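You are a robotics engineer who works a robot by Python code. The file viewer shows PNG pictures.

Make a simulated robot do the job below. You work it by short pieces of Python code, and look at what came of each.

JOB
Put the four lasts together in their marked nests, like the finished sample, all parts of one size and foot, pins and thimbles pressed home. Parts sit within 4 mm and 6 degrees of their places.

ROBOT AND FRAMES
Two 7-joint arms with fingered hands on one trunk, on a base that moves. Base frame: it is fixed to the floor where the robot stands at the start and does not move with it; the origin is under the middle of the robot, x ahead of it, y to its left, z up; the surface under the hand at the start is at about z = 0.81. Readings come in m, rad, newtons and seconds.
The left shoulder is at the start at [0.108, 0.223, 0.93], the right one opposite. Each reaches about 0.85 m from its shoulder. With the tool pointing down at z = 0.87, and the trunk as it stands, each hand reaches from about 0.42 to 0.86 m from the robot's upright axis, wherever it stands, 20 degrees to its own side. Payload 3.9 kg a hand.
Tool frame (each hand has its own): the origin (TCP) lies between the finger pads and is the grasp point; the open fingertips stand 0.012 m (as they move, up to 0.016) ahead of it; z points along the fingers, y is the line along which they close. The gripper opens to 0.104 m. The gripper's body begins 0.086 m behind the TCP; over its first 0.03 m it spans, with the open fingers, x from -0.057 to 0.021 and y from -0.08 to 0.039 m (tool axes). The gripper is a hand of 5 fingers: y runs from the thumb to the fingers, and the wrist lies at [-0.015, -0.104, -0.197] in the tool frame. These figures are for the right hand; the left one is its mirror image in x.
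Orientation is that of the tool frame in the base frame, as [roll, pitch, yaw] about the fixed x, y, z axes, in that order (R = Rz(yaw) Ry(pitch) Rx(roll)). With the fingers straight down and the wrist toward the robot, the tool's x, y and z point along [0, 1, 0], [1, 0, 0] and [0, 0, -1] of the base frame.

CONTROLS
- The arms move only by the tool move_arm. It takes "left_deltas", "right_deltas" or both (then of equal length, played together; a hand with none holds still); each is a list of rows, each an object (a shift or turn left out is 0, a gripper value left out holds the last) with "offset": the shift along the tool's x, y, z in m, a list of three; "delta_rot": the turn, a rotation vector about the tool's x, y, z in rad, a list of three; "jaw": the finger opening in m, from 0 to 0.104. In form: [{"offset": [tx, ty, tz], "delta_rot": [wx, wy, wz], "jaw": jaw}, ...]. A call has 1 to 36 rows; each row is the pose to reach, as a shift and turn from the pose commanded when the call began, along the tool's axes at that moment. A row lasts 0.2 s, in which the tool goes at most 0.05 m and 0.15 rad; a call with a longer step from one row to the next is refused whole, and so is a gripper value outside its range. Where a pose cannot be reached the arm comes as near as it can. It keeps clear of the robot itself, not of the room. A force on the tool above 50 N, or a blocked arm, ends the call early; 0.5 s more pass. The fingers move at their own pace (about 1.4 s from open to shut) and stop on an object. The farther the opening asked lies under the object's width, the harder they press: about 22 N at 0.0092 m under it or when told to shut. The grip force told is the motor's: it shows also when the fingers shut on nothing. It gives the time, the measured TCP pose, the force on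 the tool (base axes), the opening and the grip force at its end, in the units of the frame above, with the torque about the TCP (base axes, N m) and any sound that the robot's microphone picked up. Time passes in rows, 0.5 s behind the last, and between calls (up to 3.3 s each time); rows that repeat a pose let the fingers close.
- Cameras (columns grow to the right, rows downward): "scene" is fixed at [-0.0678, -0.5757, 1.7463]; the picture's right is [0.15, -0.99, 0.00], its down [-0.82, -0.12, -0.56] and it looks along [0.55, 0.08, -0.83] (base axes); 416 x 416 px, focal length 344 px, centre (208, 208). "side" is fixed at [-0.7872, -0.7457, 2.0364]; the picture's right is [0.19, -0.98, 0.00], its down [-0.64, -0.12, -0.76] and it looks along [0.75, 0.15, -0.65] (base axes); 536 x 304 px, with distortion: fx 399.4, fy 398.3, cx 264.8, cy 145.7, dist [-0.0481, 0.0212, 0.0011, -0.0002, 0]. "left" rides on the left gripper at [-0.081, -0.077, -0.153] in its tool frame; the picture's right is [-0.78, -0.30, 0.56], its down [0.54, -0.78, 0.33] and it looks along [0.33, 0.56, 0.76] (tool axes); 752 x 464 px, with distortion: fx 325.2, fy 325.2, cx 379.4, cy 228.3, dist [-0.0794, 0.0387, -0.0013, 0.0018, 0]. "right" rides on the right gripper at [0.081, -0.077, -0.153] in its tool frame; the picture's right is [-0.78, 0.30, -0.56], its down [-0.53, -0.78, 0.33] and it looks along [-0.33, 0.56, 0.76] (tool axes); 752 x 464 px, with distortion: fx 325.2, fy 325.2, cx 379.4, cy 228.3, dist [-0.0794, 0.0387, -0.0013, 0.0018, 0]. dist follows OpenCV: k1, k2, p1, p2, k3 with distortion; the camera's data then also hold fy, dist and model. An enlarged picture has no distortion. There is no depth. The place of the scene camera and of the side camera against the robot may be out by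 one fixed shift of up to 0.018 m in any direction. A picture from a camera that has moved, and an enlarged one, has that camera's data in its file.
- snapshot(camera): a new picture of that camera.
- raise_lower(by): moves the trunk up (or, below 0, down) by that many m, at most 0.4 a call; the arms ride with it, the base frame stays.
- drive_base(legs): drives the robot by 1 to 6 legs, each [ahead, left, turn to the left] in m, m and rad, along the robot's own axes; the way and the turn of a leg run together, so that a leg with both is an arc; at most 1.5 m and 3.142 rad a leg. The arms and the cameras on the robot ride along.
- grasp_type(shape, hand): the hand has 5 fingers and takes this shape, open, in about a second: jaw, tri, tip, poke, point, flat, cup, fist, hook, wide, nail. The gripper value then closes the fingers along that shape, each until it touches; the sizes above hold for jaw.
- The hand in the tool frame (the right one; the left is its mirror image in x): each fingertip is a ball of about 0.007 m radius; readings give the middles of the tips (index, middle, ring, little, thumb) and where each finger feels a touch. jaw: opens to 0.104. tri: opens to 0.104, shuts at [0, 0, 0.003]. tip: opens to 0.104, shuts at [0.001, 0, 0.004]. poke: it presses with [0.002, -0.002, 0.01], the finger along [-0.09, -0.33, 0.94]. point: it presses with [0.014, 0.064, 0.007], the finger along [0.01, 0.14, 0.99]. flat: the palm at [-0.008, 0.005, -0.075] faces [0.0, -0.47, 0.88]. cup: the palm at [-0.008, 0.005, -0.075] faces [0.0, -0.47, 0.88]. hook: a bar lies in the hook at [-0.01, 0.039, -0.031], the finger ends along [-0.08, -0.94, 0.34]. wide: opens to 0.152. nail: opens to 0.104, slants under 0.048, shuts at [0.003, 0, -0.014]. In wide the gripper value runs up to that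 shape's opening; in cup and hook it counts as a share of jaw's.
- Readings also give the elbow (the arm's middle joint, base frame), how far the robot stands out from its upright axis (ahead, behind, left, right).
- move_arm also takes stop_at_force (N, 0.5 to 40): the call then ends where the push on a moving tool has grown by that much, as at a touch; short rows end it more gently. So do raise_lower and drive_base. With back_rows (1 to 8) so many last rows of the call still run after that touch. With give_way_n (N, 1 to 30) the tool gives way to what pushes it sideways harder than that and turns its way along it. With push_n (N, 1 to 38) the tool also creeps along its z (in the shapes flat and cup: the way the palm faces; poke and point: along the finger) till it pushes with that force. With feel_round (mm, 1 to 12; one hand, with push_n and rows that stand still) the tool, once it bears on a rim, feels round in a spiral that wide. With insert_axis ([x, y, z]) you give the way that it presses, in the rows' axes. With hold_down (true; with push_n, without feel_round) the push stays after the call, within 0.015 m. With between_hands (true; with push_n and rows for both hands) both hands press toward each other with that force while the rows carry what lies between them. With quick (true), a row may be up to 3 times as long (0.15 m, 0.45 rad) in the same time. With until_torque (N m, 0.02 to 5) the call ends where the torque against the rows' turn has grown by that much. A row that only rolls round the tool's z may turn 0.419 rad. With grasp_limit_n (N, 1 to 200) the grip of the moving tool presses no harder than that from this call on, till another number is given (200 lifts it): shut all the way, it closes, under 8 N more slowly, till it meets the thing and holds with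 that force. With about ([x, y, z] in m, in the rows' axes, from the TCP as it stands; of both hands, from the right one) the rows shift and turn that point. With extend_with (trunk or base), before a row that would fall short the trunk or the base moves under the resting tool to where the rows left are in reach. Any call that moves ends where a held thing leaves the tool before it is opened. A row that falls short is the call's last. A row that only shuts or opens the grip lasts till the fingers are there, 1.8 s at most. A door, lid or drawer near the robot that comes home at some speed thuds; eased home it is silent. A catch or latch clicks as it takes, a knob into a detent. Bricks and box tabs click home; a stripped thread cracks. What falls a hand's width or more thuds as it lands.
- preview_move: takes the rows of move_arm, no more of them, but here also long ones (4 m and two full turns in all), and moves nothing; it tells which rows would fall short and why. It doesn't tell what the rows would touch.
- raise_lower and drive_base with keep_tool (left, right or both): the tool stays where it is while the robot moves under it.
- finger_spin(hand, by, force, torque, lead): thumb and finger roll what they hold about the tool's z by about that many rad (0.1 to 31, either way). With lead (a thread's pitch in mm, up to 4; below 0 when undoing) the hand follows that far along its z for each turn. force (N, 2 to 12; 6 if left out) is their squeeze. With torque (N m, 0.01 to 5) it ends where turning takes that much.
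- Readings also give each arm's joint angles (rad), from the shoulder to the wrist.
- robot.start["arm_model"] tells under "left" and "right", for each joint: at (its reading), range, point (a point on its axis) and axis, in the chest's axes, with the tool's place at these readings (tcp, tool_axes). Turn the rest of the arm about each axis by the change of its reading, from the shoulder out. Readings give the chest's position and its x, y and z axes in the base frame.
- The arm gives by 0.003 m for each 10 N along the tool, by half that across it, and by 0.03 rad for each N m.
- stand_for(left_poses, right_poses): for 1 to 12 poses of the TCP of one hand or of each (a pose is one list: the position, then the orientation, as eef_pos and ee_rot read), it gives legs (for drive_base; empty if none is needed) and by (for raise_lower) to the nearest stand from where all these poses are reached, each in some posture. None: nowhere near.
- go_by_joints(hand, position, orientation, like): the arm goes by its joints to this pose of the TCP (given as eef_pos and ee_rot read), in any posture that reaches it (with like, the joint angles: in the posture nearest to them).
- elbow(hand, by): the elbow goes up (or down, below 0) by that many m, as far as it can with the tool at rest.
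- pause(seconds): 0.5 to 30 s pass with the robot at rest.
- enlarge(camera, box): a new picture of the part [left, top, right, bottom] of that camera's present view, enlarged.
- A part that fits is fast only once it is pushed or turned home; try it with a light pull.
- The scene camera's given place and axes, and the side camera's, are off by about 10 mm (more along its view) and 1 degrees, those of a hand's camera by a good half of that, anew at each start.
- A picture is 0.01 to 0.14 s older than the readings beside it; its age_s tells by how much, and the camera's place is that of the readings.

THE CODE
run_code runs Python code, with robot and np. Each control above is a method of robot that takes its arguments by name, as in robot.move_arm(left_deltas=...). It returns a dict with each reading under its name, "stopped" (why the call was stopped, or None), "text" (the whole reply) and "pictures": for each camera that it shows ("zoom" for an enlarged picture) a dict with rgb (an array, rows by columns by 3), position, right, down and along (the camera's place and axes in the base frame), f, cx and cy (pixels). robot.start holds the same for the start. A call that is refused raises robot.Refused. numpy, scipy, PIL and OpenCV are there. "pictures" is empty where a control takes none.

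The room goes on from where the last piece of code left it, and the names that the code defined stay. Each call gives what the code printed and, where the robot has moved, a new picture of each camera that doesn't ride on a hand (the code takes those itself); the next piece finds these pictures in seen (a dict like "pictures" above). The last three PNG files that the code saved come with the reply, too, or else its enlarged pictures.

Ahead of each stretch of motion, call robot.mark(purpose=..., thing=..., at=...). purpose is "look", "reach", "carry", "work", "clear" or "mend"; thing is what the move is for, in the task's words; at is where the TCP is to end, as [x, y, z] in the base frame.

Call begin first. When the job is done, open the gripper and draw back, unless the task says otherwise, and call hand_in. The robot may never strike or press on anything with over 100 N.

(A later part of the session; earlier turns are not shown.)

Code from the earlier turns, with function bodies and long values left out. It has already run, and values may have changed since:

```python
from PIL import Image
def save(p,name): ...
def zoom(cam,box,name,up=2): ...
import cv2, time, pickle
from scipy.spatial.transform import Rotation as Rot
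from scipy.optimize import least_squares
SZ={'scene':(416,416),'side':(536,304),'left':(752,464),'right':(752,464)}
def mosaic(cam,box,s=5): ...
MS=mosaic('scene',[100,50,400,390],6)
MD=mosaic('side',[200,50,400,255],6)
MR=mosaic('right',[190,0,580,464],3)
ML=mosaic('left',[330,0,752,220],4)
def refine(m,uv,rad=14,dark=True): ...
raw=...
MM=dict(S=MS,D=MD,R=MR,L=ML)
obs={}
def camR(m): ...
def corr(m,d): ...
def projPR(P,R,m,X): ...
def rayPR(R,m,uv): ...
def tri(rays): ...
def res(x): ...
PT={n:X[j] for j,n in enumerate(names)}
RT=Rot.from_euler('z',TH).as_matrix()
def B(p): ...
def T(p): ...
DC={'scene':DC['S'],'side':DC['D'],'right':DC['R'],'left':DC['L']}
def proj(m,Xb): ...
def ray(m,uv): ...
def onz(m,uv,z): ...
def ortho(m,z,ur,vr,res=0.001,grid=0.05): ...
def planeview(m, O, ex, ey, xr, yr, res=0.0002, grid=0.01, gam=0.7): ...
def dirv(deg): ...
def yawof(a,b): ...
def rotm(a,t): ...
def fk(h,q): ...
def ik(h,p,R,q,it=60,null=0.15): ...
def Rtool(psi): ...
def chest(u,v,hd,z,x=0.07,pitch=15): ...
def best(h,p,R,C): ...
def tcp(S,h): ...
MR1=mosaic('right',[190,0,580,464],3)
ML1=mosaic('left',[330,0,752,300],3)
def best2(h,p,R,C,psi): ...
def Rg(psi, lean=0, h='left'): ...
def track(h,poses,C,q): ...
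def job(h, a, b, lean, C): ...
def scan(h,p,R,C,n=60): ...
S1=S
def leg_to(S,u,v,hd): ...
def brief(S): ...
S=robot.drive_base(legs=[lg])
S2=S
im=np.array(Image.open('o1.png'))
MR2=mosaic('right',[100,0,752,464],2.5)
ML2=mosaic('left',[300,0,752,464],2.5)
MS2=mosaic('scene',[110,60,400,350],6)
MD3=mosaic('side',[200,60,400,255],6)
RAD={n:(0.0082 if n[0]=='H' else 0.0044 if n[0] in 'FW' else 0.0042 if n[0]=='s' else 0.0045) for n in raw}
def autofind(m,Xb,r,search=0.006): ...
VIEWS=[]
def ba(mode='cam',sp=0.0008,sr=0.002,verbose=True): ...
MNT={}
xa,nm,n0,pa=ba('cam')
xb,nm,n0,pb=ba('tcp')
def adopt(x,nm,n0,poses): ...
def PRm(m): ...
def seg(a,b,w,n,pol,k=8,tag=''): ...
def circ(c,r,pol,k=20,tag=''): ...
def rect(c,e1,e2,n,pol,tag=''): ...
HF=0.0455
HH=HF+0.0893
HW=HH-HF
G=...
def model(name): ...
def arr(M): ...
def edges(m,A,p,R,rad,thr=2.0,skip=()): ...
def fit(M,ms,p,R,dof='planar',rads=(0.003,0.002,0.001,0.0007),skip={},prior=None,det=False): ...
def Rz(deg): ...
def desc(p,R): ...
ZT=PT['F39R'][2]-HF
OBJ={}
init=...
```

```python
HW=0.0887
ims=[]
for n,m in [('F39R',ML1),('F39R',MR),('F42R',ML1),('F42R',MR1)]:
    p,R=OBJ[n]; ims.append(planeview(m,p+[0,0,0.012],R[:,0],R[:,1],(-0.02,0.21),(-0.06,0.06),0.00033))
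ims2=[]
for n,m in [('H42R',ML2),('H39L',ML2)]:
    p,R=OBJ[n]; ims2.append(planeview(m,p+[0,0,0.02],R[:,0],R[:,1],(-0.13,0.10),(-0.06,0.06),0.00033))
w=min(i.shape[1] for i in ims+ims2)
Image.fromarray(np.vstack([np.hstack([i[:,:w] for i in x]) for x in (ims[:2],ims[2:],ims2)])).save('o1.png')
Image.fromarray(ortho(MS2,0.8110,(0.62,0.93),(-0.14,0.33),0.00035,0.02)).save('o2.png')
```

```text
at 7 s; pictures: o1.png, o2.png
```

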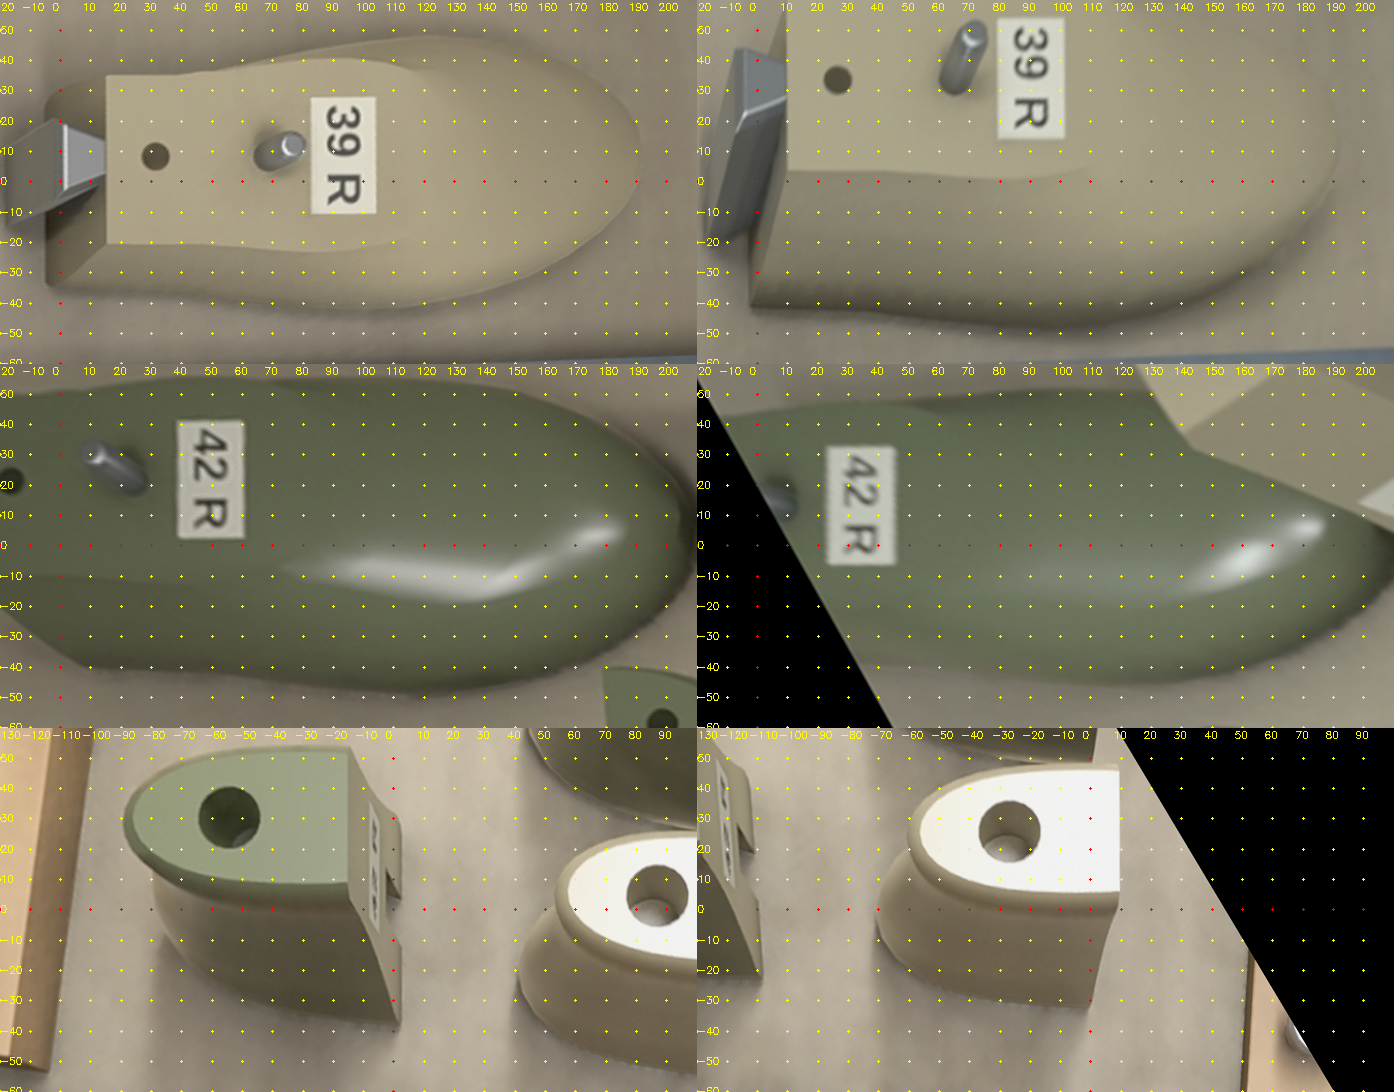

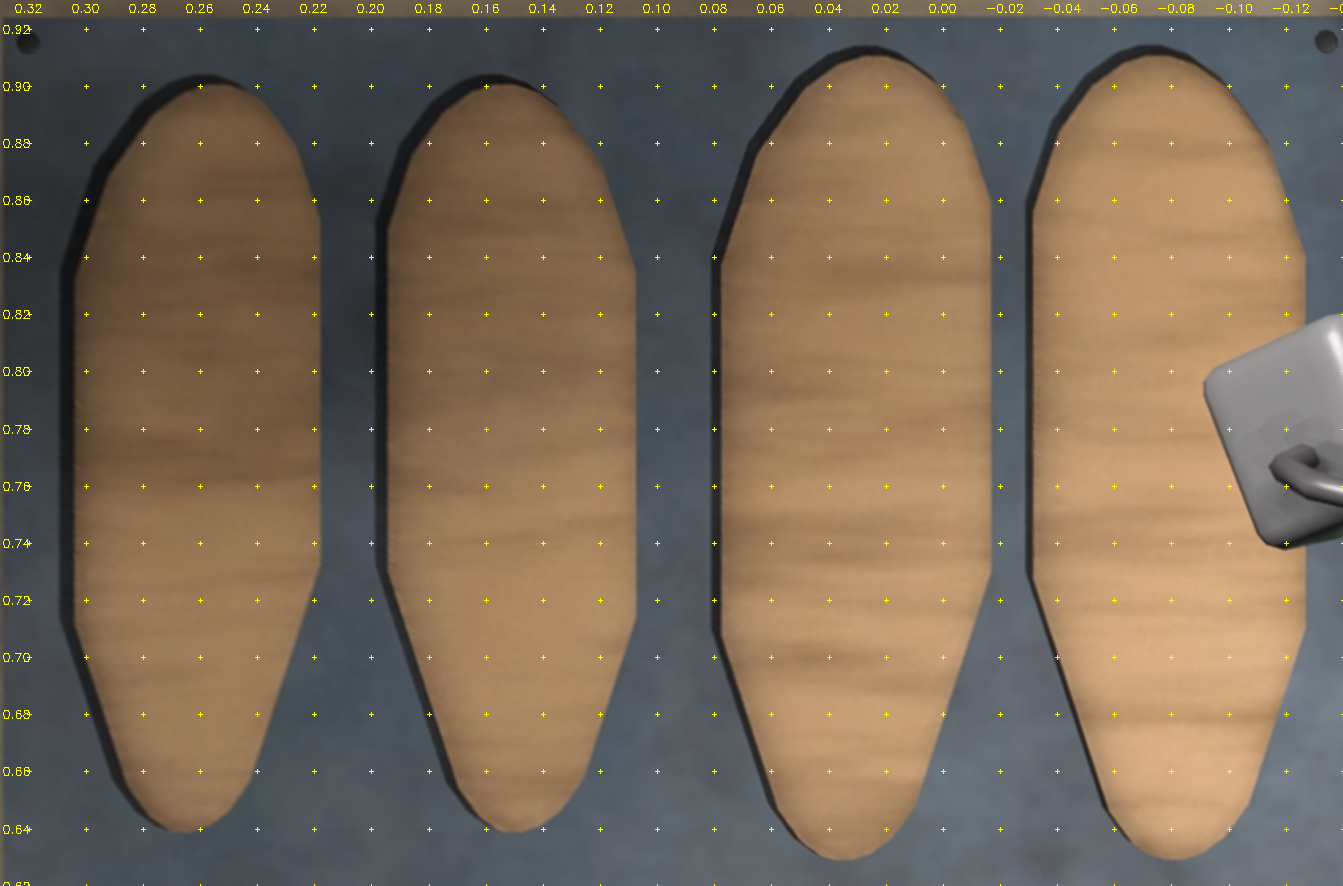

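```python
from scipy.spatial.transform import Slerp
ZN=0.805
NEST={'39L':(0.713,0.2657),'39R':(0.713,0.1503),'42L':(0.7085,0.0347),'42R':(0.7085,-0.0807)}
CMD={h:tcp(S,h) for h in('left','right')}
def densify(p0,R0,wps,blend=0.04):
    P=[p0]+[np.array(w[0]) for w in wps]; Rs=[R0]+[w[1] for w in wps]
    L=[max(np.linalg.norm(P[i+1]-P[i]),Rot.from_matrix(Rs[i+1]@Rs[i].T).magnitude()/3,1e-5) for i in range(len(wps))]
    cs=np.r_[0,np.cumsum(L)]; sl=Slerp(cs,Rot.from_matrix(Rs)); P=np.array(P)
    s=np.linspace(0,cs[-1],600); f=lambda s:np.array([np.interp(s,cs,P[:,k]) for k in range(3)]).T
    pos=f(s); rot=sl(s).as_matrix()
    for i in range(1,len(wps)):
        b=min(wps[i-1][3] if len(wps[i-1])>3 else blend,L[i-1]*(0.95 if i==1 else 0.5),L[i]*(0.95 if i==len(wps)-1 else 0.5))
        if b<1e-4: continue
        I=np.nonzero(np.abs(s-cs[i])<b)[0]
        if not len(I): continue
        t=((s[I]-cs[i]+b)/(2*b))[:,None]; a=f(np.array([cs[i]-b]))[0]; c=f(np.array([cs[i]+b]))[0]
        pos[I]=(1-t)**2*a+2*t*(1-t)*P[i]+t**2*c
        ra,rc=[Rot.from_matrix(Rs[i].T@sl(x).as_matrix()).as_rotvec() for x in(cs[i]-b,cs[i]+b)]
        rot[I]=Rs[i]@Rot.from_rotvec((1-t)**2*ra+t**2*rc).as_matrix()
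    return s,cs,pos,rot
def plan(h,wps,v=0.046,blend=0.04,v0=0.35,v1=0.25,start=None,jaw0=None):
    """wps: (p,R,jaw or None[,blend]); returns list of (p,R,jaw)"""
    p0,R0=start or CMD[h]; s,cs,pos,rot=densify(p0,R0,wps,blend)
    d=np.maximum(np.linalg.norm(np.diff(pos,axis=0),axis=1),Rot.from_matrix(rot[1:]@rot[:-1].transpose(0,2,1)).magnitude()/3)+1e-9
    m=np.r_[0,np.cumsum(d)]; acc=0.018
    sp=np.minimum(v,np.minimum(np.sqrt((v0*v)**2*0.3+2*acc*m),np.sqrt((v1*v)**2*0.3+2*acc*0.6*(m[-1]-m))))
    tt=np.r_[0,np.cumsum(d/(0.5*(sp[1:]+sp[:-1])))]; n=max(1,int(np.ceil(tt[-1]-0.02))); out=[]
    for k in range(1,n+1):
        i=min(len(s)-1,int(np.searchsorted(tt,tt[-1]*k/n-1e-9))); i=len(s)-1 if k==n else i
        j=min(len(wps)-1,max(0,int(np.searchsorted(cs,s[i]-1e-9))-1)); out.append((pos[i],rot[i],wps[j][2]))
    return out
def rows(h,pl,start=None):
    p0,R0=start or CMD[h]; out=[]
    for p,R,j in pl:
        r={'offset':(R0.T@(p-p0)).tolist(),'delta_rot':Rot.from_matrix(R0.T@R).as_rotvec().tolist()}
        if j is not None: r['jaw']=float(j)
        out.append(r)
    return out
def pad(pls):
    n=max(len(p) for p in pls.values()); return {h:p+[p[-1]]*(n-len(p)) for h,p in pls.items()}
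def preview(**pls):
    pls=pad(pls); kw={}
    for h,p in pls.items():
        q=p if len(p)<=36 else [p[i] for i in np.linspace(0,len(p)-1,36).round().astype(int)]
        kw[h+'_deltas']=rows(h,q)
    r=robot.preview_move(**kw); print('preview',{h:len(p) for h,p in pls.items()},r['text']); return r
def run(kw={},quiet=False,**pls):
    global S
    pls=pad(pls); n=len(next(iter(pls.values()))); k=int(np.ceil(n/36)); cut=np.linspace(0,n,k+1).round().astype(int)
    for a,b in zip(cut[:-1],cut[1:]):
        S=robot.move_arm(**{h+'_deltas':rows(h,p[a:b]) for h,p in pls.items()},**kw)
        for h,p in pls.items(): CMD[h]=(p[b-1][0].copy(),p[b-1][1].copy())
        if S['stopped'] or 'short' in S['text']:
            for h in pls: CMD[h]=tcp(S,h)
            break
    for h in pls:
        p,R=tcp(S,h); e=T(p-pls[h][-1][0])*1000; er=T(Rot.from_matrix(R@pls[h][-1][1].T).as_rotvec())*1000
        if not quiet: print(h,'rows',n,'err mm',np.round(e,1),'mrad',np.round(er,1))
    if not quiet: brief(S)
    return S
def up(p,dz): return np.asarray(p)+np.array([0,0,dz])
def yaw(R): return np.degrees(np.arctan2(*(RT.T@R)[[1,0],0]))
def tipsW(S,h):
    p,R=tcp(S,h); return p+np.array(S[h+'_fingertips'])@R.T
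def drawtips(m,S,h,im=None):
    im=m['rgb'].copy() if im is None else im; P,Rc=PRm(m)
    for X in tipsW(S,h):
        uv=proj(m,X); cv2.circle(im,(int(uv[0]),int(uv[1])),int(0.007*m['f']/((X-P)@Rc[:,2])),(255,0,255),1,cv2.LINE_AA)
    return im
def crop(m,im,X,w,h=None,out=350):
    uv=proj(m,X); h=h or w; M=np.array([[out/w,0,-(uv[0]-w/2)*out/w],[0,out/w,-(uv[1]-h/2)*out/w]])
    return cv2.warpAffine(im,M,(out,int(out*h/w)),flags=cv2.INTER_AREA if w>out else cv2.INTER_CUBIC)
ims=[]
for m,h in [(MR2,'right'),(ML2,'left')]:
    im=drawtips(m,S2,h); t=tipsW(S2,h); ims+=[crop(m,im,t[1],260),crop(m,im,t[4],260)]
ims2=[]
for m,h in [(MS2,'left'),(MD3,'right')]:
    im=drawtips(m,S2,h); t=tipsW(S2,h); ims2+=[crop(m,im,t[1],200),crop(m,im,t[4],200)]
Image.fromarray(np.vstack([np.hstack(ims),np.hstack(ims2)])).save('o1.png')
def fgrasp(n,dpsi=-90):
    p,R=OBJ[n]; s=int(n[1:3]); return p+R@np.array([0.072 if s==39 else 0.077,0,0.024]),Rtool(yaw(R)+dpsi)
g,Rgr=fgrasp('F42L'); print(T(g))
pl=plan('left',[(up(g,0.16),Rgr,0.104),(up(g,0.075),Rgr,0.104)],blend=0.08); r=preview(left=pl); print(r.keys())
```

```text
[1.0272 0.2699 0.8197]
preview {'left': 15} every row is in reach
left fingertips at the last pose, as now bent (base frame): [[0.871, -0.7, 0.892], [0.885, -0.69, 0.891], [0.899, -0.68, 0.895], [0.909, -0.669, 0.914], [0.803, -0.605, 0.893]]
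dict_keys(['stopped', 'text', 'every row is in reach', 'left fingertips at the last pose, as now bent (base frame)', 'pictures'])
at 7 s; pictures: scene, side, o1.png
```

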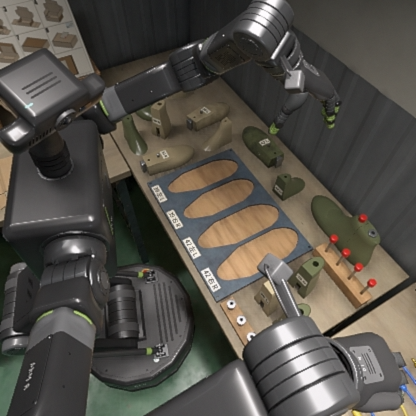

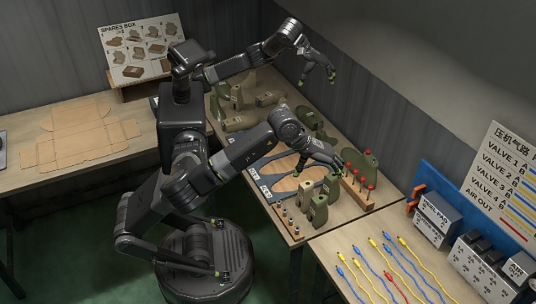

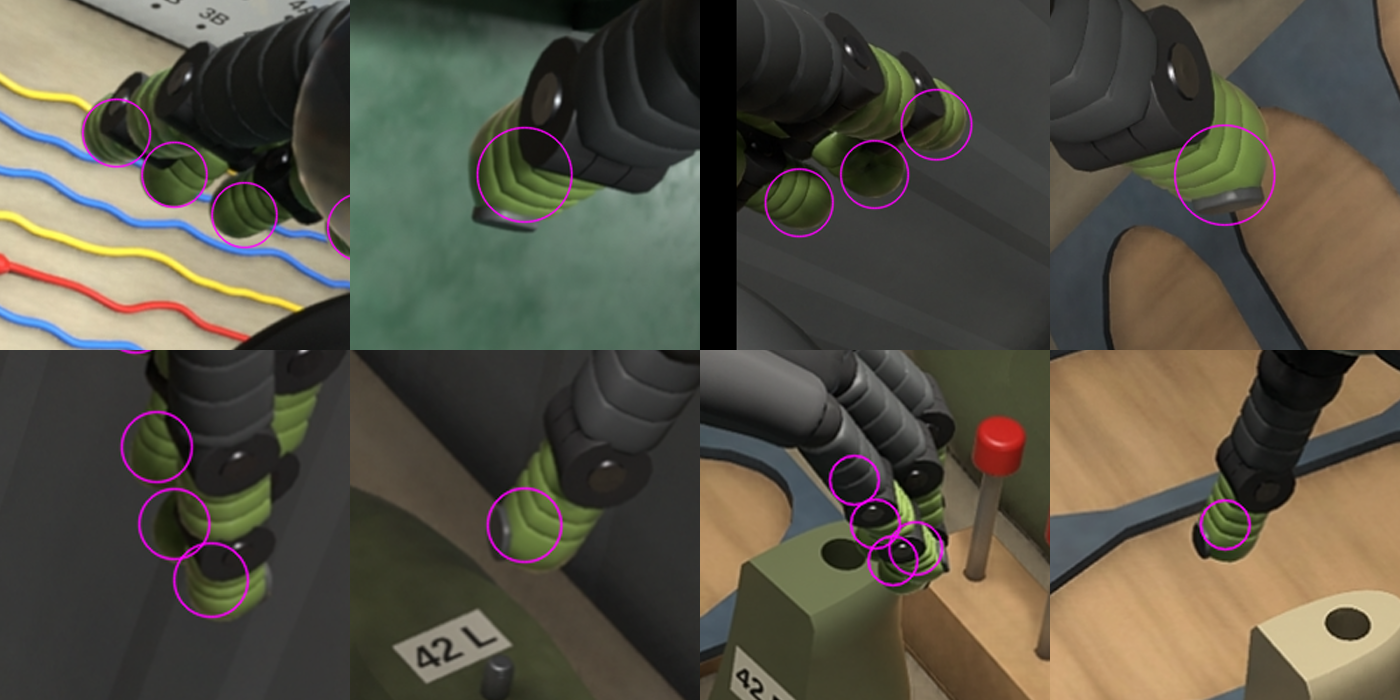

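```python
def look(h,box=None,s=2.5):
    box=box or ([250,0,752,464] if h=='left' else [0,0,502,464])
    m=mosaic(h,box,s); m['tcp']=tcp(S,h); return m
def lookat(cam,Xs,s=6,mar=8):
    m=dict(robot.start['pictures'][cam]); m['cam']=cam; m.pop('PR',None)
    if cam in('left','right'): m['tcp']=tcp(S,cam)
    uv=proj(m,np.array(Xs)); W,H=SZ[cam]
    l,t=np.maximum(uv.min(0)-mar,0); r_,b=np.minimum(uv.max(0)+mar,[W,H])
    if r_-l<5 or b-t<5: return None
    r_=max(r_,min(W,l+W/s)); b=max(b,min(H,t+H/s)); l=min(l,r_-W/s); t=min(t,b-H/s)
    mm=mosaic(cam,[int(max(0,l)),int(max(0,t)),int(r_),int(b)],s)
    if cam in('left','right'): mm['tcp']=m['tcp']
    return mm
def show(ims,name='o1.png',hgt=480):
    ims=[(i['rgb'] if isinstance(i,dict) else i) for i in ims if i is not None]
    Image.fromarray(np.hstack([cv2.resize(i,(int(i.shape[1]*hgt/i.shape[0]),hgt),interpolation=cv2.INTER_AREA) for i in ims])).save(name)
def overlay(m,M,p,R,im=None,col=(255,0,255)):
    im=m['rgb'].copy() if im is None else im; A=arr(M); Xw=A[0]@R.T+p; P,_=PRm(m)
    for X,n in zip(Xw,A[3]@R.T):
        if (P-X)@n>0: uv=proj(m,X)-0.5; cv2.circle(im,(int(uv[0]*16),int(uv[1]*16)),20,col,-1,cv2.LINE_AA,4)
    return im
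def locate(m,known,rads=(0.003,0.0015,0.0007)):
    """apparent pose of known parts in a hand view"""
    for n in known:
        mn=n if len(n)==4 else 'W39R'
        p,R,info=fit(model(mn),[m],*OBJ[n],'planarz',rads)
        print(' ',n,'shift mm',np.round(T(p-OBJ[n][0])*1000,1),'dyaw %.2f'%(yaw(R)-yaw(OBJ[n][1])),info)
robot.mark(purpose='reach',thing='forepart 42 L',at=g.tolist())
run(left=pl)
m=look('left'); locate(m,['F42L','W42R']); show([drawtips(m,S,'left',overlay(m,model('F42L'),*OBJ['F42L']))],hgt=700)
```

```text
left rows 15 err mm [ 1.5  0.2 -0.2] mrad [-4.   1.5  1.2]
t 10.4 stopped None base [0.349 0.132] -17.0 chest z 1.1408
  left [1.0287 0.2701 0.8945] psi 1.4 z [-0.001 -0.004 -1.   ] w 0.1038 gf 0.1 F [-0.3 -0.   0.4] M [-0.01  0.01  0.  ] q [ 1.42  0.9  -1.39  1.52  0.9  -1.2   1.03] el [0.72 0.51 1.1 ]
  right [ 0.594  -0.4204  1.2356] psi -17.0 z [ 0.003  0.001 -1.   ] w 0.1039 gf 0.0 F [ 0.4 -0.2  0.4] M [ 0.02 -0.    0.  ] q [ 0.2   2.01  0.41  1.61  1.95 -1.41  0.21] el [ 0.23 -0.37  1.28]
  > left joints allow a turn about the tool's z of: [1.745, -1.745]
  F42L shift mm [-31.6  10.9  -2.3] dyaw -25.79 [(5, 5)]
  W42R shift mm [0. 0. 0.] dyaw 0.00 [(0, 0)]
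at 11 s; pictures: scene, side, o1.png
```

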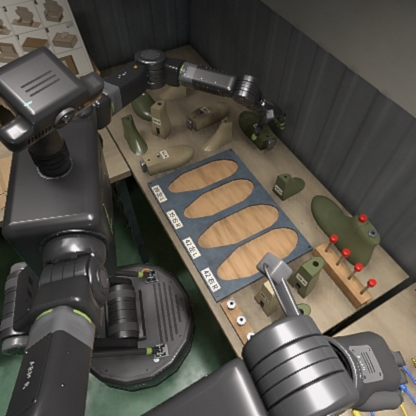

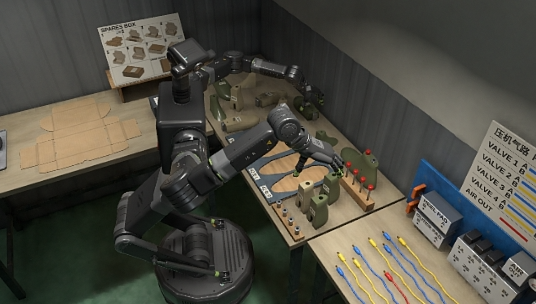

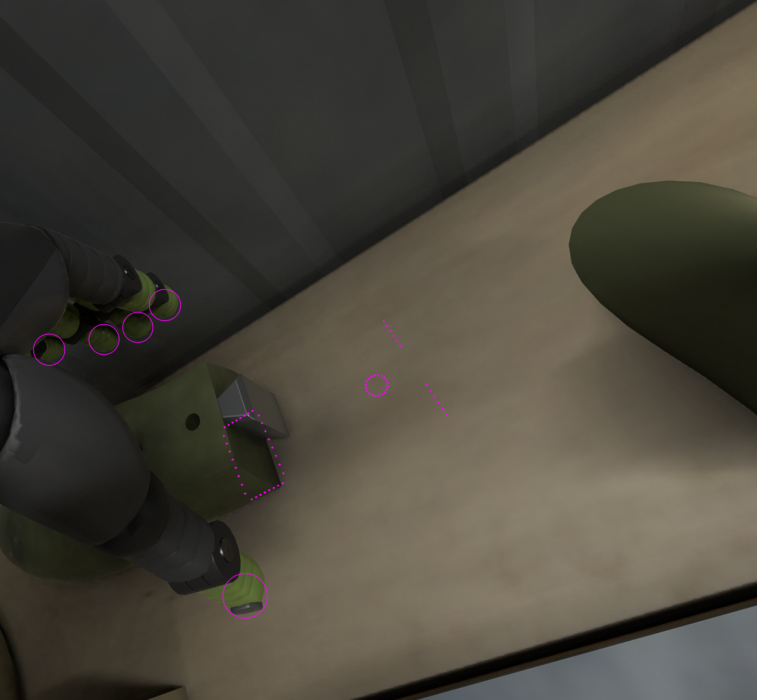

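```python
mh=m
MS4=mosaic('scene',[110,60,400,350],6); MD4=mosaic('side',[200,60,400,255],6)
show([MS4['rgb'][:1000,:1300]],hgt=900)
for n in OBJ:
    mn=n if len(n)==4 else 'W39R'
    p,R,info=fit(model(mn),[MS4,MD4],*OBJ[n],'planar',(0.002,0.001,0.0007))
    print(' ',n,'shift mm',np.round(T(p-OBJ[n][0])*1000,1),'dyaw %.2f'%(yaw(R)-yaw(OBJ[n][1])),info)
print(S['text'])
```

```text
F39R shift mm [-0.1 -0.   0. ] dyaw 0.05 [(63, 64), (64, 64)]
  F39L shift mm [-0.   0.1  0. ] dyaw -0.04 [(63, 64), (61, 62)]
  F42R shift mm [-0.5 -0.3  0. ] dyaw 0.45 [(9, 9), (32, 32)]
  F42L shift mm [-1.8 -0.6  0. ] dyaw -0.72 [(2, 3), (7, 9)]
  H39R shift mm [-0.  -0.1  0. ] dyaw -0.11 [(89, 89), (89, 89)]
  H39L shift mm [-0.  0.  0.] dyaw 0.13 [(66, 68), (89, 89)]
  H42R shift mm [-0. -0.  0.] dyaw 0.04 [(88, 88), (74, 77)]
  H42L shift mm [0. 0. 0.] dyaw 0.10 [(18, 23), (89, 89)]
  W42L shift mm [0.2 0.7 0. ] dyaw -0.06 [(32, 32), (32, 32)]
  W42R shift mm [0.3 0.3 0. ] dyaw 0.10 [(64, 64), (36, 41)]
  WA shift mm [-0.5 -2.6  0. ] dyaw -1.35 [(6, 10), (4, 8)]
  WB shift mm [0.4 0.7 0. ] dyaw 0.14 [(23, 23), (32, 32)]
clock: 10.4
left_eef_pos: [0.8401, -0.6522, 0.8945]
left_ee_rot: [-3.14, 0.004, 0.679]
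left_wrist_force: [-0.2, 0.2, 0.4]
left_wrist_torque: [0.0, 0.01, 0.0]
left_grip_width: 0.1038
left_gripper_force: 0.1
left_shape: jaw
left_fingertips: [[-0.0063, 0.0582, 0.0034], [0.0113, 0.0587, 0.005], [0.0272, 0.0602, -0.0003], [0.0426, 0.0568, -0.0193], [0.0003, -0.0594, 0.0019]]
left_joint angles: [1.421, 0.901, -1.389, 1.518, 0.899, -1.203, 1.031]
left_elbow: [0.841, -0.2629, 1.0975]
right_eef_pos: [0.0276, -0.7272, 1.2356]
right_ee_rot: [3.139, -0.002, 0.358]
right_wrist_force: [0.1, -0.4, 0.4]
right_wrist_torque: [0.01, -0.02, 0.0]
right_grip_width: 0.1039
right_gripper_force: 0.0
right_shape: jaw
right_fingertips: [[0.0059, 0.058, 0.0028], [-0.0107, 0.0589, 0.0038], [-0.0281, 0.0584, 0.0003], [-0.0431, 0.0574, -0.0193], [-0.0009, -0.0588, 0.0019]]
right_joint angles: [0.197, 2.011, 0.41, 1.611, 1.95, -1.414, 0.208]
right_elbow: [-0.1556, -0.4043, 1.2849]
left joints allow a turn about the tool's z of: [1.745, -1.745]
trunk travel left (down, up): [-0.254, 0.137]
robot x, y, heading: [0.317, -0.197, -1.213]
stands out: [0.68, 0.391, 0.538, 0.587]
chest position: [0.3146, -0.1886, 1.1408]
chest axes: [[0.3485, -0.9348, -0.0683], [0.937, 0.3492, 0.0006], [0.0233, -0.0642, 0.9977]]
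at 11 s; pictures: o1.png
```

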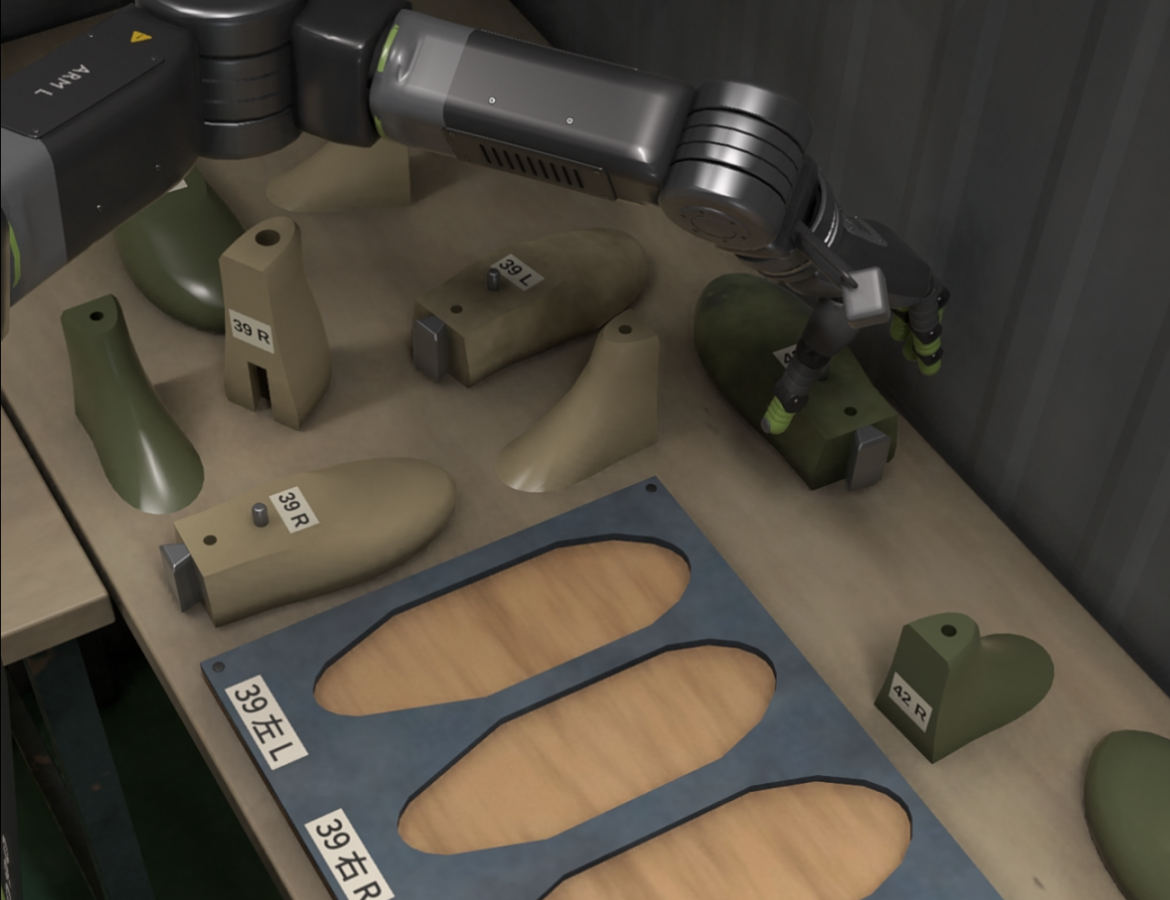

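```python
ZF=ZT+HF
hp=onz(MS4,(945,457),ZF); print(T(hp))
mh2=look('left',[150,150,560,464],2.5)
best_=None
for ph in np.arange(76,106,3.0):
    R=Rz(ph); p=hp-R@[0.0162,0,0]; p[2]=ZT
    p,R,info=fit(model('F42L'),[MS4,MD4,mh2],p,R,'planar',(0.002,0.001,0.0007))
    sc_=sum(i[0] for i in info)
    if best_ is None or sc_>best_[0]: best_=(sc_,p,R,info)
_,p,R,info=best_; print(desc(p,R),info)
for mm in (MS4,MD4,mh2): print(mm['cam'],desc(*fit(model('F42L'),[mm],p,R,'planar',(0.002,0.001,0.0007))[:2]))
OBJ['F42L']=(p,R)
o=ortho(MS4,ZT,(0.9,1.16),(0.1,0.62),0.0007,0.02)
o2=ortho(mh2,ZT,(0.9,1.16),(0.1,0.62),0.0007,0.02)
Image.fromarray((255*(np.vstack([o,o2])/255.)**0.6).astype(np.uint8)).save('o2.png')
show([overlay(mh2,model('F42L'),p,R),crop(MD4,overlay(MD4,model('F42L'),p,R),p+R@[0.07,0,0.04],300)])
```

```text
[1.0544 0.2928 0.8405]
[1.0535 0.276  0.795 ] yaw 87.67 pitch 0.00 roll 0.00 [(41, 45), (29, 55), (1, 2)]
scene [1.0537 0.2763 0.795 ] yaw 87.68 pitch 0.00 roll 0.00
side [1.0527 0.2743 0.795 ] yaw 87.42 pitch 0.00 roll 0.00
left [1.0486 0.2793 0.795 ] yaw 66.91 pitch 0.00 roll 0.00
at 11 s; pictures: o2.png, o1.png
```

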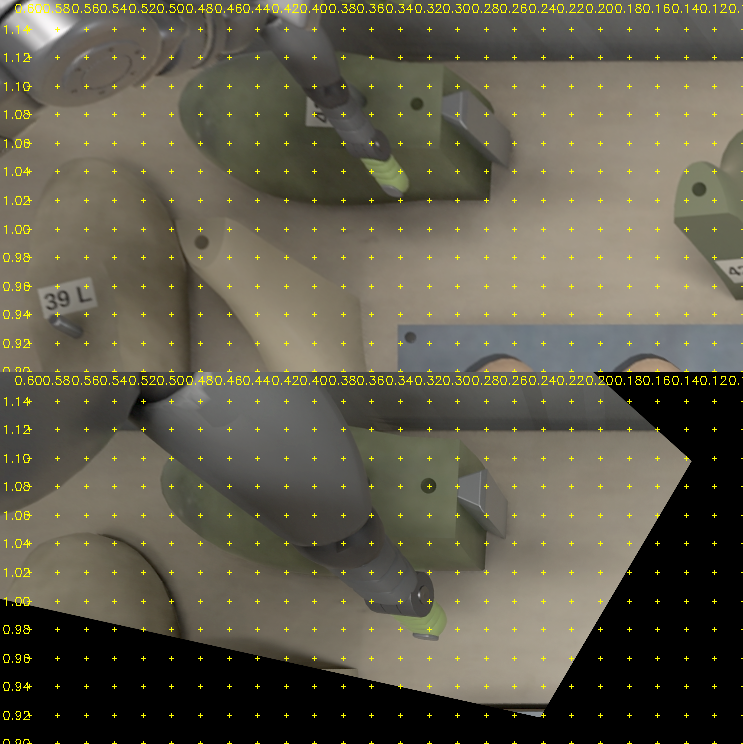

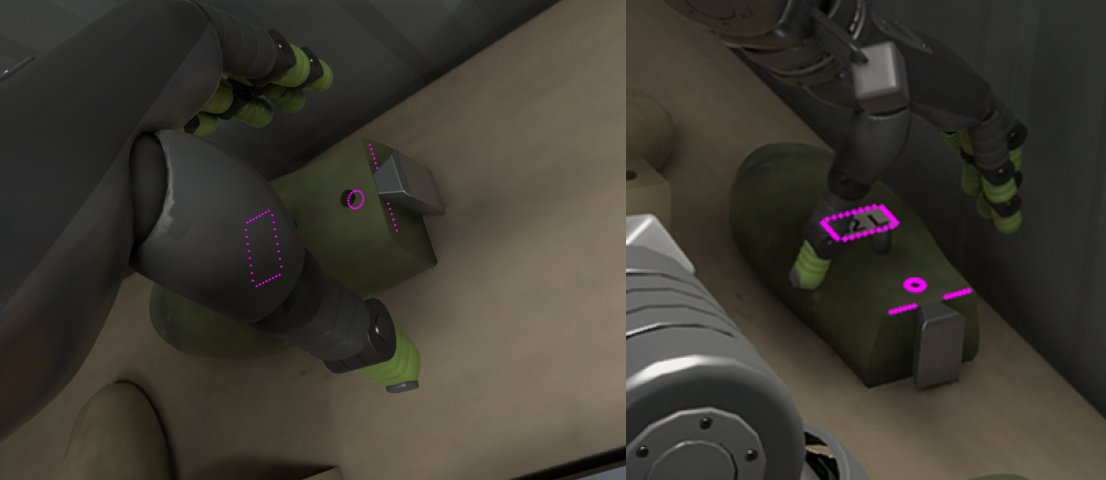

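```python
def wallprof(m,u,vr,zr):
    im=planeview(m,B([u,0,0]),dirv(90),[0,0,1],vr,zr,0.001,0,1.0).astype(float).mean(2)
    pr=np.median(im,0); pr=cv2.GaussianBlur(pr[None],(0,0),1.5)[0]/np.maximum(cv2.GaussianBlur(pr[None],(0,0),25)[0],1); return (pr-pr.mean())/pr.std()
for a,b,vr,zr in [(mh,MS,(0.16,0.32),(0.86,0.9)),(MR,MS,(0.0,0.5),(0.9,0.98)),(MR1,MD,(0.2,0.7),(0.9,0.98)),(MR,MD,(0.0,0.5),(0.9,0.98))]:
    us=np.arange(1.10,1.16,0.002); c=[(wallprof(a,u,vr,zr)*wallprof(b,u,vr,zr)).mean() for u in us]; print(a['cam'],b['cam'],us[np.argmax(c)],round(max(c),2))
PT['F42Lb']=OBJ['F42L'][0]+OBJ['F42L'][1]@[0.0162,0,HF]; RAD['F42Lb']=0.0044
for mm in (mh,MS4,MD4):
    f=autofind(mm,PT['F42Lb'],0.0044,0.007); print(f); VIEWS.append((mm,{'F42Lb':f[0]}))
for i,(mm,o) in enumerate(VIEWS):
    if mm is ML2: o.pop('sc3',None)
xb,nm,n0,pb=ba('tcp',0.0005,0.002)
print(T(xb[n0+3*nm.index('F42Lb'):][:3]),T(xb[n0+3*nm.index('sc2'):][:3]),T(xb[n0+3*nm.index('sc1'):][:3]))
show([planeview(mh,B([1.125,0,0]),dirv(-90),[0,0,1],(-0.36,-0.1),(0.77,0.92),0.0004,0.02,0.5)],hgt=375)
```

```text
left scene 1.1360000000000001 0.28
right scene 1.1280000000000001 0.68
right side 1.1280000000000001 0.41
right side 1.1280000000000001 0.67
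(array([319.4033, 699.3964]), 0.9640683531761169)
(array([945.0667, 457.    ]), 0.9308431148529053)
(array([675.5566, 302.9528]), 0.8864197731018066)
tcp 27.906413021080645 []
[[-4.9519 16.5962  7.7302  5.8917  8.315   0.381 ]
 [-2.7294  7.2584 -9.5951 -6.714  -4.2437 -2.813 ]
 [ 2.0289 -2.9585 -7.7241  2.1685  5.9363 -0.7955]
 [ 3.2528  4.2602  2.598   0.0534 -3.408  -4.1889]]
[[-0.0819 -0.0514 -0.084   0.284  -0.5468 -1.3079]
 [ 0.1247  0.3097  0.0177  0.5042 -0.5563  1.2007]
 [-0.0143 -0.0476 -0.2384 -0.7065  0.1901 -0.2953]
 [-0.0154 -0.2176 -0.0939  1.245   0.7778 -1.25  ]
 [ 0.1521 -0.0403  0.4542  0.0229 -0.0753  1.6627]
 [ 0.0645  0.0581  0.144  -1.4188  0.4601  0.4664]
 [-0.197  -0.0094 -0.1431  0.0104  1.0182 -0.0798]]
[1.0592 0.2989 0.8343] [0.9154 0.3211 0.8114] [0.5966 0.3203 0.8113]
at 11 s; pictures: o1.png
```

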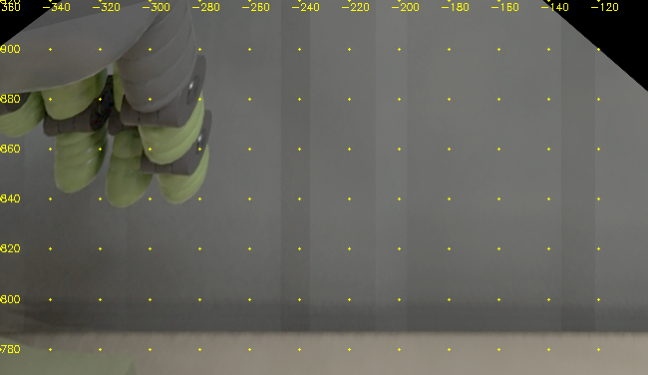

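```python
LEVEL=[('sc1','sc2',0),('sc2','sc3',0),('sc3','sc4',0),('T1','T4',0),('H42R','H42L',0),('H39R','H39L',0),('F39R','F39L',0),('F42R','F42L',0),('WA','WB',0),('W42L','W42R',0),('F42Lb','F42L',0)]
def ba(sp=0.0005,sr=0.002,verbose=True):
    cnt={}
    for m,o in VIEWS:
        for n in o: cnt.setdefault(n,set()).add(m['cam'] if m['cam'] in('scene','side') else id(m))
    nm=[n for n in cnt if len(cnt[n])>1]; cs=['scene','side','right','left']; hv=[i for i,(m,o) in enumerate(VIEWS) if m['cam'] in('left','right')]
    def pose(i,x):
        m=VIEWS[i][0]; d=x[6*cs.index(m['cam']):][:6]
        if i not in hv: return corr(m,d)
        e=x[24+6*hv.index(i):][:6]; p,Rt=m['tcp']; P=p+Rt@MNT[m['cam']][0]; R=Rt@MNT[m['cam']][1]
        Q=Rot.from_rotvec(e[3:]).as_matrix()
        return p+Q@(P+R@d[:3]-p)+e[:3],Q@R@Rot.from_rotvec(d[3:]).as_matrix()
    n0=24+6*len(hv); idx=[([nm.index(n) for n in o if n in nm],np.array([o[n] for n in o if n in nm])) for m,o in VIEWS]
    def res(x,det=False):
        X=x[n0:].reshape(-1,3); r=[]; dd=[]
        for i,c in enumerate(cs): r+=[x[6*i:6*i+3]/(0.012 if i<2 else 0.004),x[6*i+3:6*i+6]/(0.012 if i<2 else 0.007)]
        E=x[24:n0].reshape(-1,6); r+=[(E[:,:3]/sp).ravel(),(E[:,3:]/sr).ravel()]
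        for i,(m,o) in enumerate(VIEWS):
            I,uv=idx[i]
            if not I: continue
            e=projPR(*pose(i,x),m,X[I])-uv; r.append(e.ravel()/0.3)
            if det: dd+=[(i,nm[n],np.round(a,1)) for n,a in zip(I,e) if np.abs(a).max()>1]
        I=nm.index
        for a,b,dz in LEVEL:
            if a in nm and b in nm: r+=[np.ones(4)*(X[I(a),2]-X[I(b),2]-dz)/0.0004]
        return dd if det else np.concatenate(r)
    s=least_squares(res,np.r_[np.concatenate([DC[c] for c in cs]),np.zeros(6*len(hv)),np.concatenate([PT[n] for n in nm])],loss='soft_l1',f_scale=2,x_scale=0.001,max_nfev=40)
    if verbose: print(s.cost,res(s.x,True)); print(s.x[:24].reshape(4,6)*1000); print(np.round(s.x[24:n0].reshape(-1,6)*1000,1))
    return s.x,nm,n0,[pose(i,s.x) for i in range(len(VIEWS))]
xb,nm,n0,pb=ba()
for n in ['F42Lb','sc1','sc2','sc3','H42L','F42R']: print(n,T(xb[n0+3*nm.index(n):][:3]),T(PT[n]))
Image.fromarray(np.zeros((8,8,3),np.uint8)).save('o1.png')
```

```text
36.6279371621198 [(12, 'F42Lb', array([-0.1, -1.4]))]
[[ -5.0327  16.5794   7.6351   6.5815   7.9412  -1.7175]
 [ -1.406    7.6695 -10.1697  -6.1794  -5.2494  -4.6521]
 [  1.6466  -3.4496  -7.6519   3.8164   5.8578  -2.1874]
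 [  3.0775   4.8913   2.5597  -0.7472  -5.1589  -6.1685]]
[[-0.  -0.1 -0.2 -0.1 -0.5 -1.3]
 [ 0.4  0.4  0.1  0.3 -0.   1.5]
 [-0.2 -0.  -0.2 -1.2  0.1 -0.3]
 [-0.1 -0.2 -0.   0.9  0.8 -1.1]
 [ 0.3 -0.1  0.5  0.4 -0.9  1.7]
 [ 0.2  0.   0.3 -1.9 -0.2  0.1]
 [-0.6  0.  -0.4  0.   0.7 -0. ]]
F42Lb [1.0557 0.2968 0.8395] [1.0542 0.2922 0.8405]
sc1 [0.5963 0.3214 0.811 ] [0.5966 0.3198 0.8115]
sc2 [0.9154 0.3231 0.8111] [0.915  0.32   0.8116]
sc3 [ 0.9175 -0.1321  0.8111] [ 0.9155 -0.1343  0.8115]
H42L [ 0.7253 -0.2941  0.9295] [ 0.7232 -0.2951  0.9298]
F42R [0.7397 0.8055 0.8396] [0.7413 0.8013 0.8405]
at 11 s; pictures: o1.png
```

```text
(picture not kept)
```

```python
def tiltx(R,deg): return R@Rot.from_euler('x',deg,degrees=True).as_matrix()
Rgr=tiltx(Rtool(-1),-5); print(RT.T@Rgr)
g=B([1.0495,0.348,ZT+0.025])
pl=plan('left',[(up(g,0.066),Rgr,0.104),(up(g,0.032),Rgr,0.104)],v=0.03,blend=0.03)
robot.mark(purpose='reach',thing='forepart 42 L',at=g.tolist())
run(left=pl)
mh=look('left',[150,100,600,464],2.5)
ms=lookat('scene',[g+[0.08,0,0],g-[0.08,0,0],g+[0,0.08,0.12],g-[0,0.08,0]]); 
print(desc(*fit(model('F42L'),[mh],*OBJ['F42L'],'planar',(0.005,0.003,0.0015,0.0007))[:2]))
show([drawtips(mh,S,'left',overlay(mh,model('F42L'),*OBJ['F42L'])),drawtips(ms,S,'left',overlay(ms,model('F42L'),*OBJ['F42L']))],hgt=600)
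print(T(tipsW(S,'left')))
```

```text
[[ 0.0175  0.996   0.0871]
 [ 0.9998 -0.0174 -0.0015]
 [ 0.      0.0872 -0.9962]]
left rows 6 err mm [-0.7  1.4  0.6] mrad [-2.   1.7  4.6]
t 12.0 stopped None base [0.349 0.132] -17.0 chest z 1.1381
  left [1.0488 0.3494 0.8526] psi -0.7 z [ 0.085 -0.003 -0.996] w 0.1038 gf 0.1 F [-0.7 -0.4 -0.2] M [ 0.03 -0.01  0.  ] q [ 1.32  1.04 -1.41  1.47  0.86 -0.92  0.93] el [0.69 0.55 1.08]
  right [ 0.5941 -0.4201  1.2353] psi -17.0 z [ 0.002  0.001 -1.   ] w 0.1039 gf 0.1 F [ 0.7 -0.2 -0.5] M [-0.01 -0.02  0.  ] q [ 0.2   2.01  0.41  1.61  1.95 -1.42  0.21] el [ 0.23 -0.37  1.28]
  > left joints allow a turn about the tool's z of: [1.571, -1.92]
[1.0562 0.2718 0.795 ] yaw 88.07 pitch 0.00 roll 0.00
[[1.107  0.3424 0.8542]
 [1.1078 0.36   0.8526]
 [1.1091 0.3759 0.858 ]
 [1.1043 0.3914 0.8766]
 [0.9898 0.3505 0.8456]]
at 12 s; pictures: scene, side, o1.png
```

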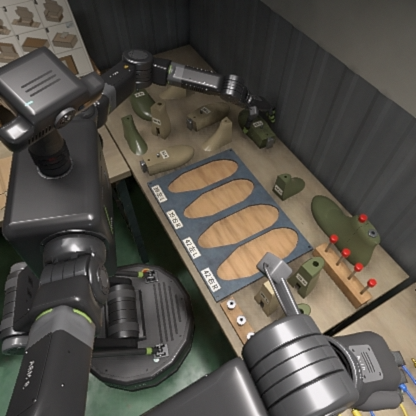

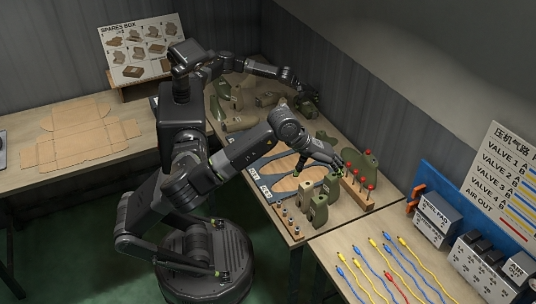

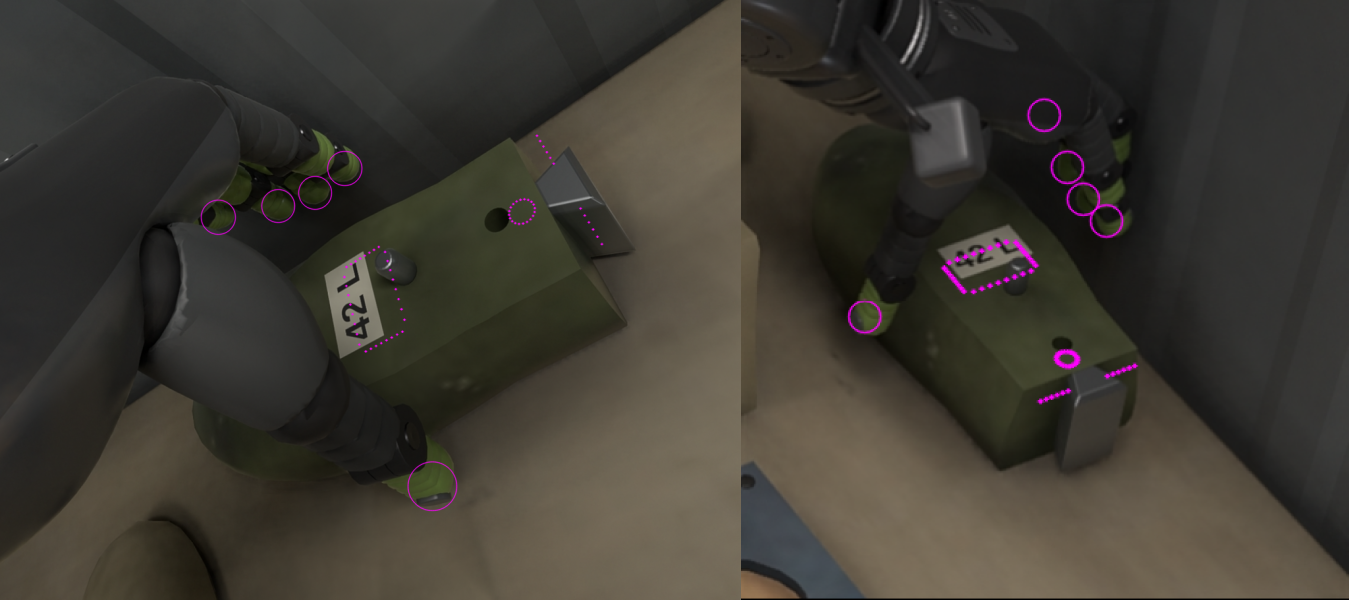

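```python
VIEWS=[v for v in VIEWS if 'F42Lb' not in v[1]]
def search(M,ms,p,R,du=0.012,dv=0.012,dy=0,step=0.004,dof='planar'):
    A=arr(M); c=[]
    for a in np.arange(-du,du+1e-9,step):
        for b in np.arange(-dv,dv+1e-9,step):
            for y in np.arange(-dy,dy+1e-9,4.0):
                pp=p+B([a,b,0]); RR=Rot.from_euler('z',y,degrees=True).as_matrix()@R
                c.append((sum(len(edges(m,A,pp,RR,0.0025,5.0)) for m in ms),pp,RR))
    c.sort(key=lambda x:-x[0]); out=[fit(M,ms,x[1],x[2],dof,(0.003,0.002,0.001,0.0007)) for x in c[:4]]
    return max(out,key=lambda o:sum(i[0] for i in o[2]))
md=lookat('side',[g+[0.08,0,0],g-[0.08,0,0],g+[0,0.08,0.12],g-[0,0.08,0]])
for mm in (mh,ms,md):
    p,R,info=search(model('F42L'),[mm],OBJ['F42L'][0]+B([0.002,0.008,0]),OBJ['F42L'][1],0.004,0.004); print(mm['cam'],desc(p,R),info)
    if mm is mh: ph_,Rh_=p,R
print(desc(*fit(model('F42L'),[mh],ph_,Rh_,'planarz',(0.001,0.0007))[:2]))
show([overlay(mh,model('F42L'),ph_,Rh_)],hgt=400)
```

```text
left [1.0559 0.2845 0.795 ] yaw 87.54 pitch 0.00 roll 0.00 [(37, 62)]
scene [1.0568 0.2844 0.795 ] yaw 87.57 pitch 0.00 roll 0.00 [(62, 64)]
side [1.0565 0.2842 0.795 ] yaw 87.58 pitch 0.00 roll 0.00 [(63, 64)]
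[1.0549 0.2842 0.7965] yaw 87.45 pitch 0.00 roll 0.00
at 12 s; pictures: o1.png
```

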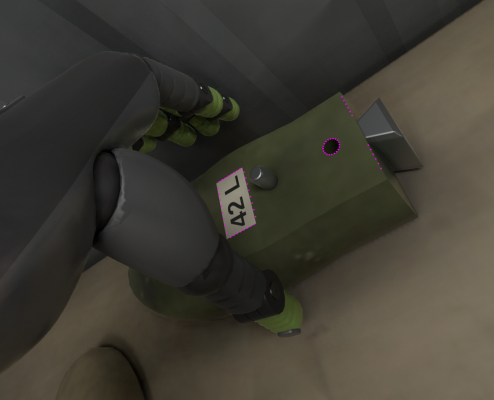

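```python
OBJ['F42L']=(B([1.0563,0.2843,ZT]),Rz(87.55))
def rel(h,p,R=None):
    """command target that should make the measured TCP arrive at p,R"""
    pm,Rm=tcp(S,h); pc,Rc=CMD[h]
    return pc+(p-pm),(Rc if R is None else R@Rm.T@Rc)
def grip(h,jaw,n=1,**kw):
    global S
    S=robot.move_arm(**{h+'_deltas':[{'jaw':jaw}]*n},**kw); return S
def touch(S,h):
    print(h,'w',S[h+'_grip_width'],'gf',S[h+'_gripper_force'],'tips',S[h+'_fingertips'])
g=B([1.0507,0.3505,ZT+0.025])
p,R=rel('left',g)
run(dict(stop_at_force=10),left=plan('left',[(up(p,0.022),R,0.104),(p,R,0.104)],v=0.02,blend=0.01))
if not S['stopped']:
    grip('left',0.06); brief(S); touch(S,'left')
mh=look('left',[150,100,600,464],2.5)
p,R,info=fit(model('F42L'),[mh],*OBJ['F42L'],'full',(0.008,0.005,0.003,0.0015,0.0007)); print(desc(p,R),info)
show([drawtips(mh,S,'left',overlay(mh,model('F42L'),p,R))],hgt=500)
```

```text
left rows 3 err mm [-0.1  0.5 -0. ] mrad [-3.   1.7  4.6]
t 13.7 stopped None base [0.349 0.132] -17.0 chest z 1.1382
  left [1.0513 0.3495 0.8193] psi -0.7 z [ 0.085 -0.004 -0.996] w 0.1038 gf 0.0 F [0.3 0.1 0.7] M [-0.02  0.01 -0.02] q [ 1.26  1.02 -1.42  1.42  0.81 -0.86  0.96] el [0.69 0.54 1.07]
  right [ 0.5939 -0.42    1.2358] psi -17.0 z [ 0.002 -0.001 -1.   ] w 0.1039 gf 0.1 F [-0.2 -0.2  0.4] M [-0.02 -0.02  0.01] q [ 0.2   2.01  0.41  1.61  1.95 -1.42  0.21] el [ 0.23 -0.37  1.29]
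  > left joints allow a turn about the tool's z of: [1.571, -1.92]
t 15.0 stopped None base [0.349 0.132] -17.0 chest z 1.1382
  left [1.0514 0.3493 0.8196] psi -0.8 z [ 0.084 -0.004 -0.996] w 0.0795 gf 21.9 F [0.1 0.  0.8] M [ 0.    0.09 -0.09] q [ 1.26  1.02 -1.42  1.42  0.82 -0.86  0.96] el [0.69 0.54 1.07]
  right [ 0.5938 -0.42    1.2358] psi -17.0 z [ 0.002 -0.001 -1.   ] w 0.1039 gf 0.1 F [-0.  -0.2  0.4] M [-0.02  0.    0.01] q [ 0.2   2.01  0.41  1.61  1.95 -1.42  0.21] el [ 0.23 -0.37  1.29]
  > left_mean force: [0.37, 0.32, 0.23]
  > left_touch: [[-0.0052, 0.0404, 0.0052], [0.0117, 0.0417, 0.0042], [0.0284, 0.0432, 0.0011], [0.0429, 0.0421, -0.011], [-0.0003, -0.0425, 0.0033]]
  > right_mean force: [-0.14, 0.01, 0.07]
  > left joints allow a turn about the tool's z of: [1.571, -1.92]
left w 0.0795 gf 21.9 tips [[-0.0057, 0.0445, 0.0042], [0.0107, 0.0466, 0.0042], [0.0278, 0.0495, -0.0002], [0.0427, 0.0452, -0.0126], [-0.0013, -0.0486, 0.003]]
[1.0531 0.2831 0.7981] yaw 88.37 pitch 0.15 roll 0.66 [(46, 48)]
at 15 s; pictures: scene, side, o1.png
```

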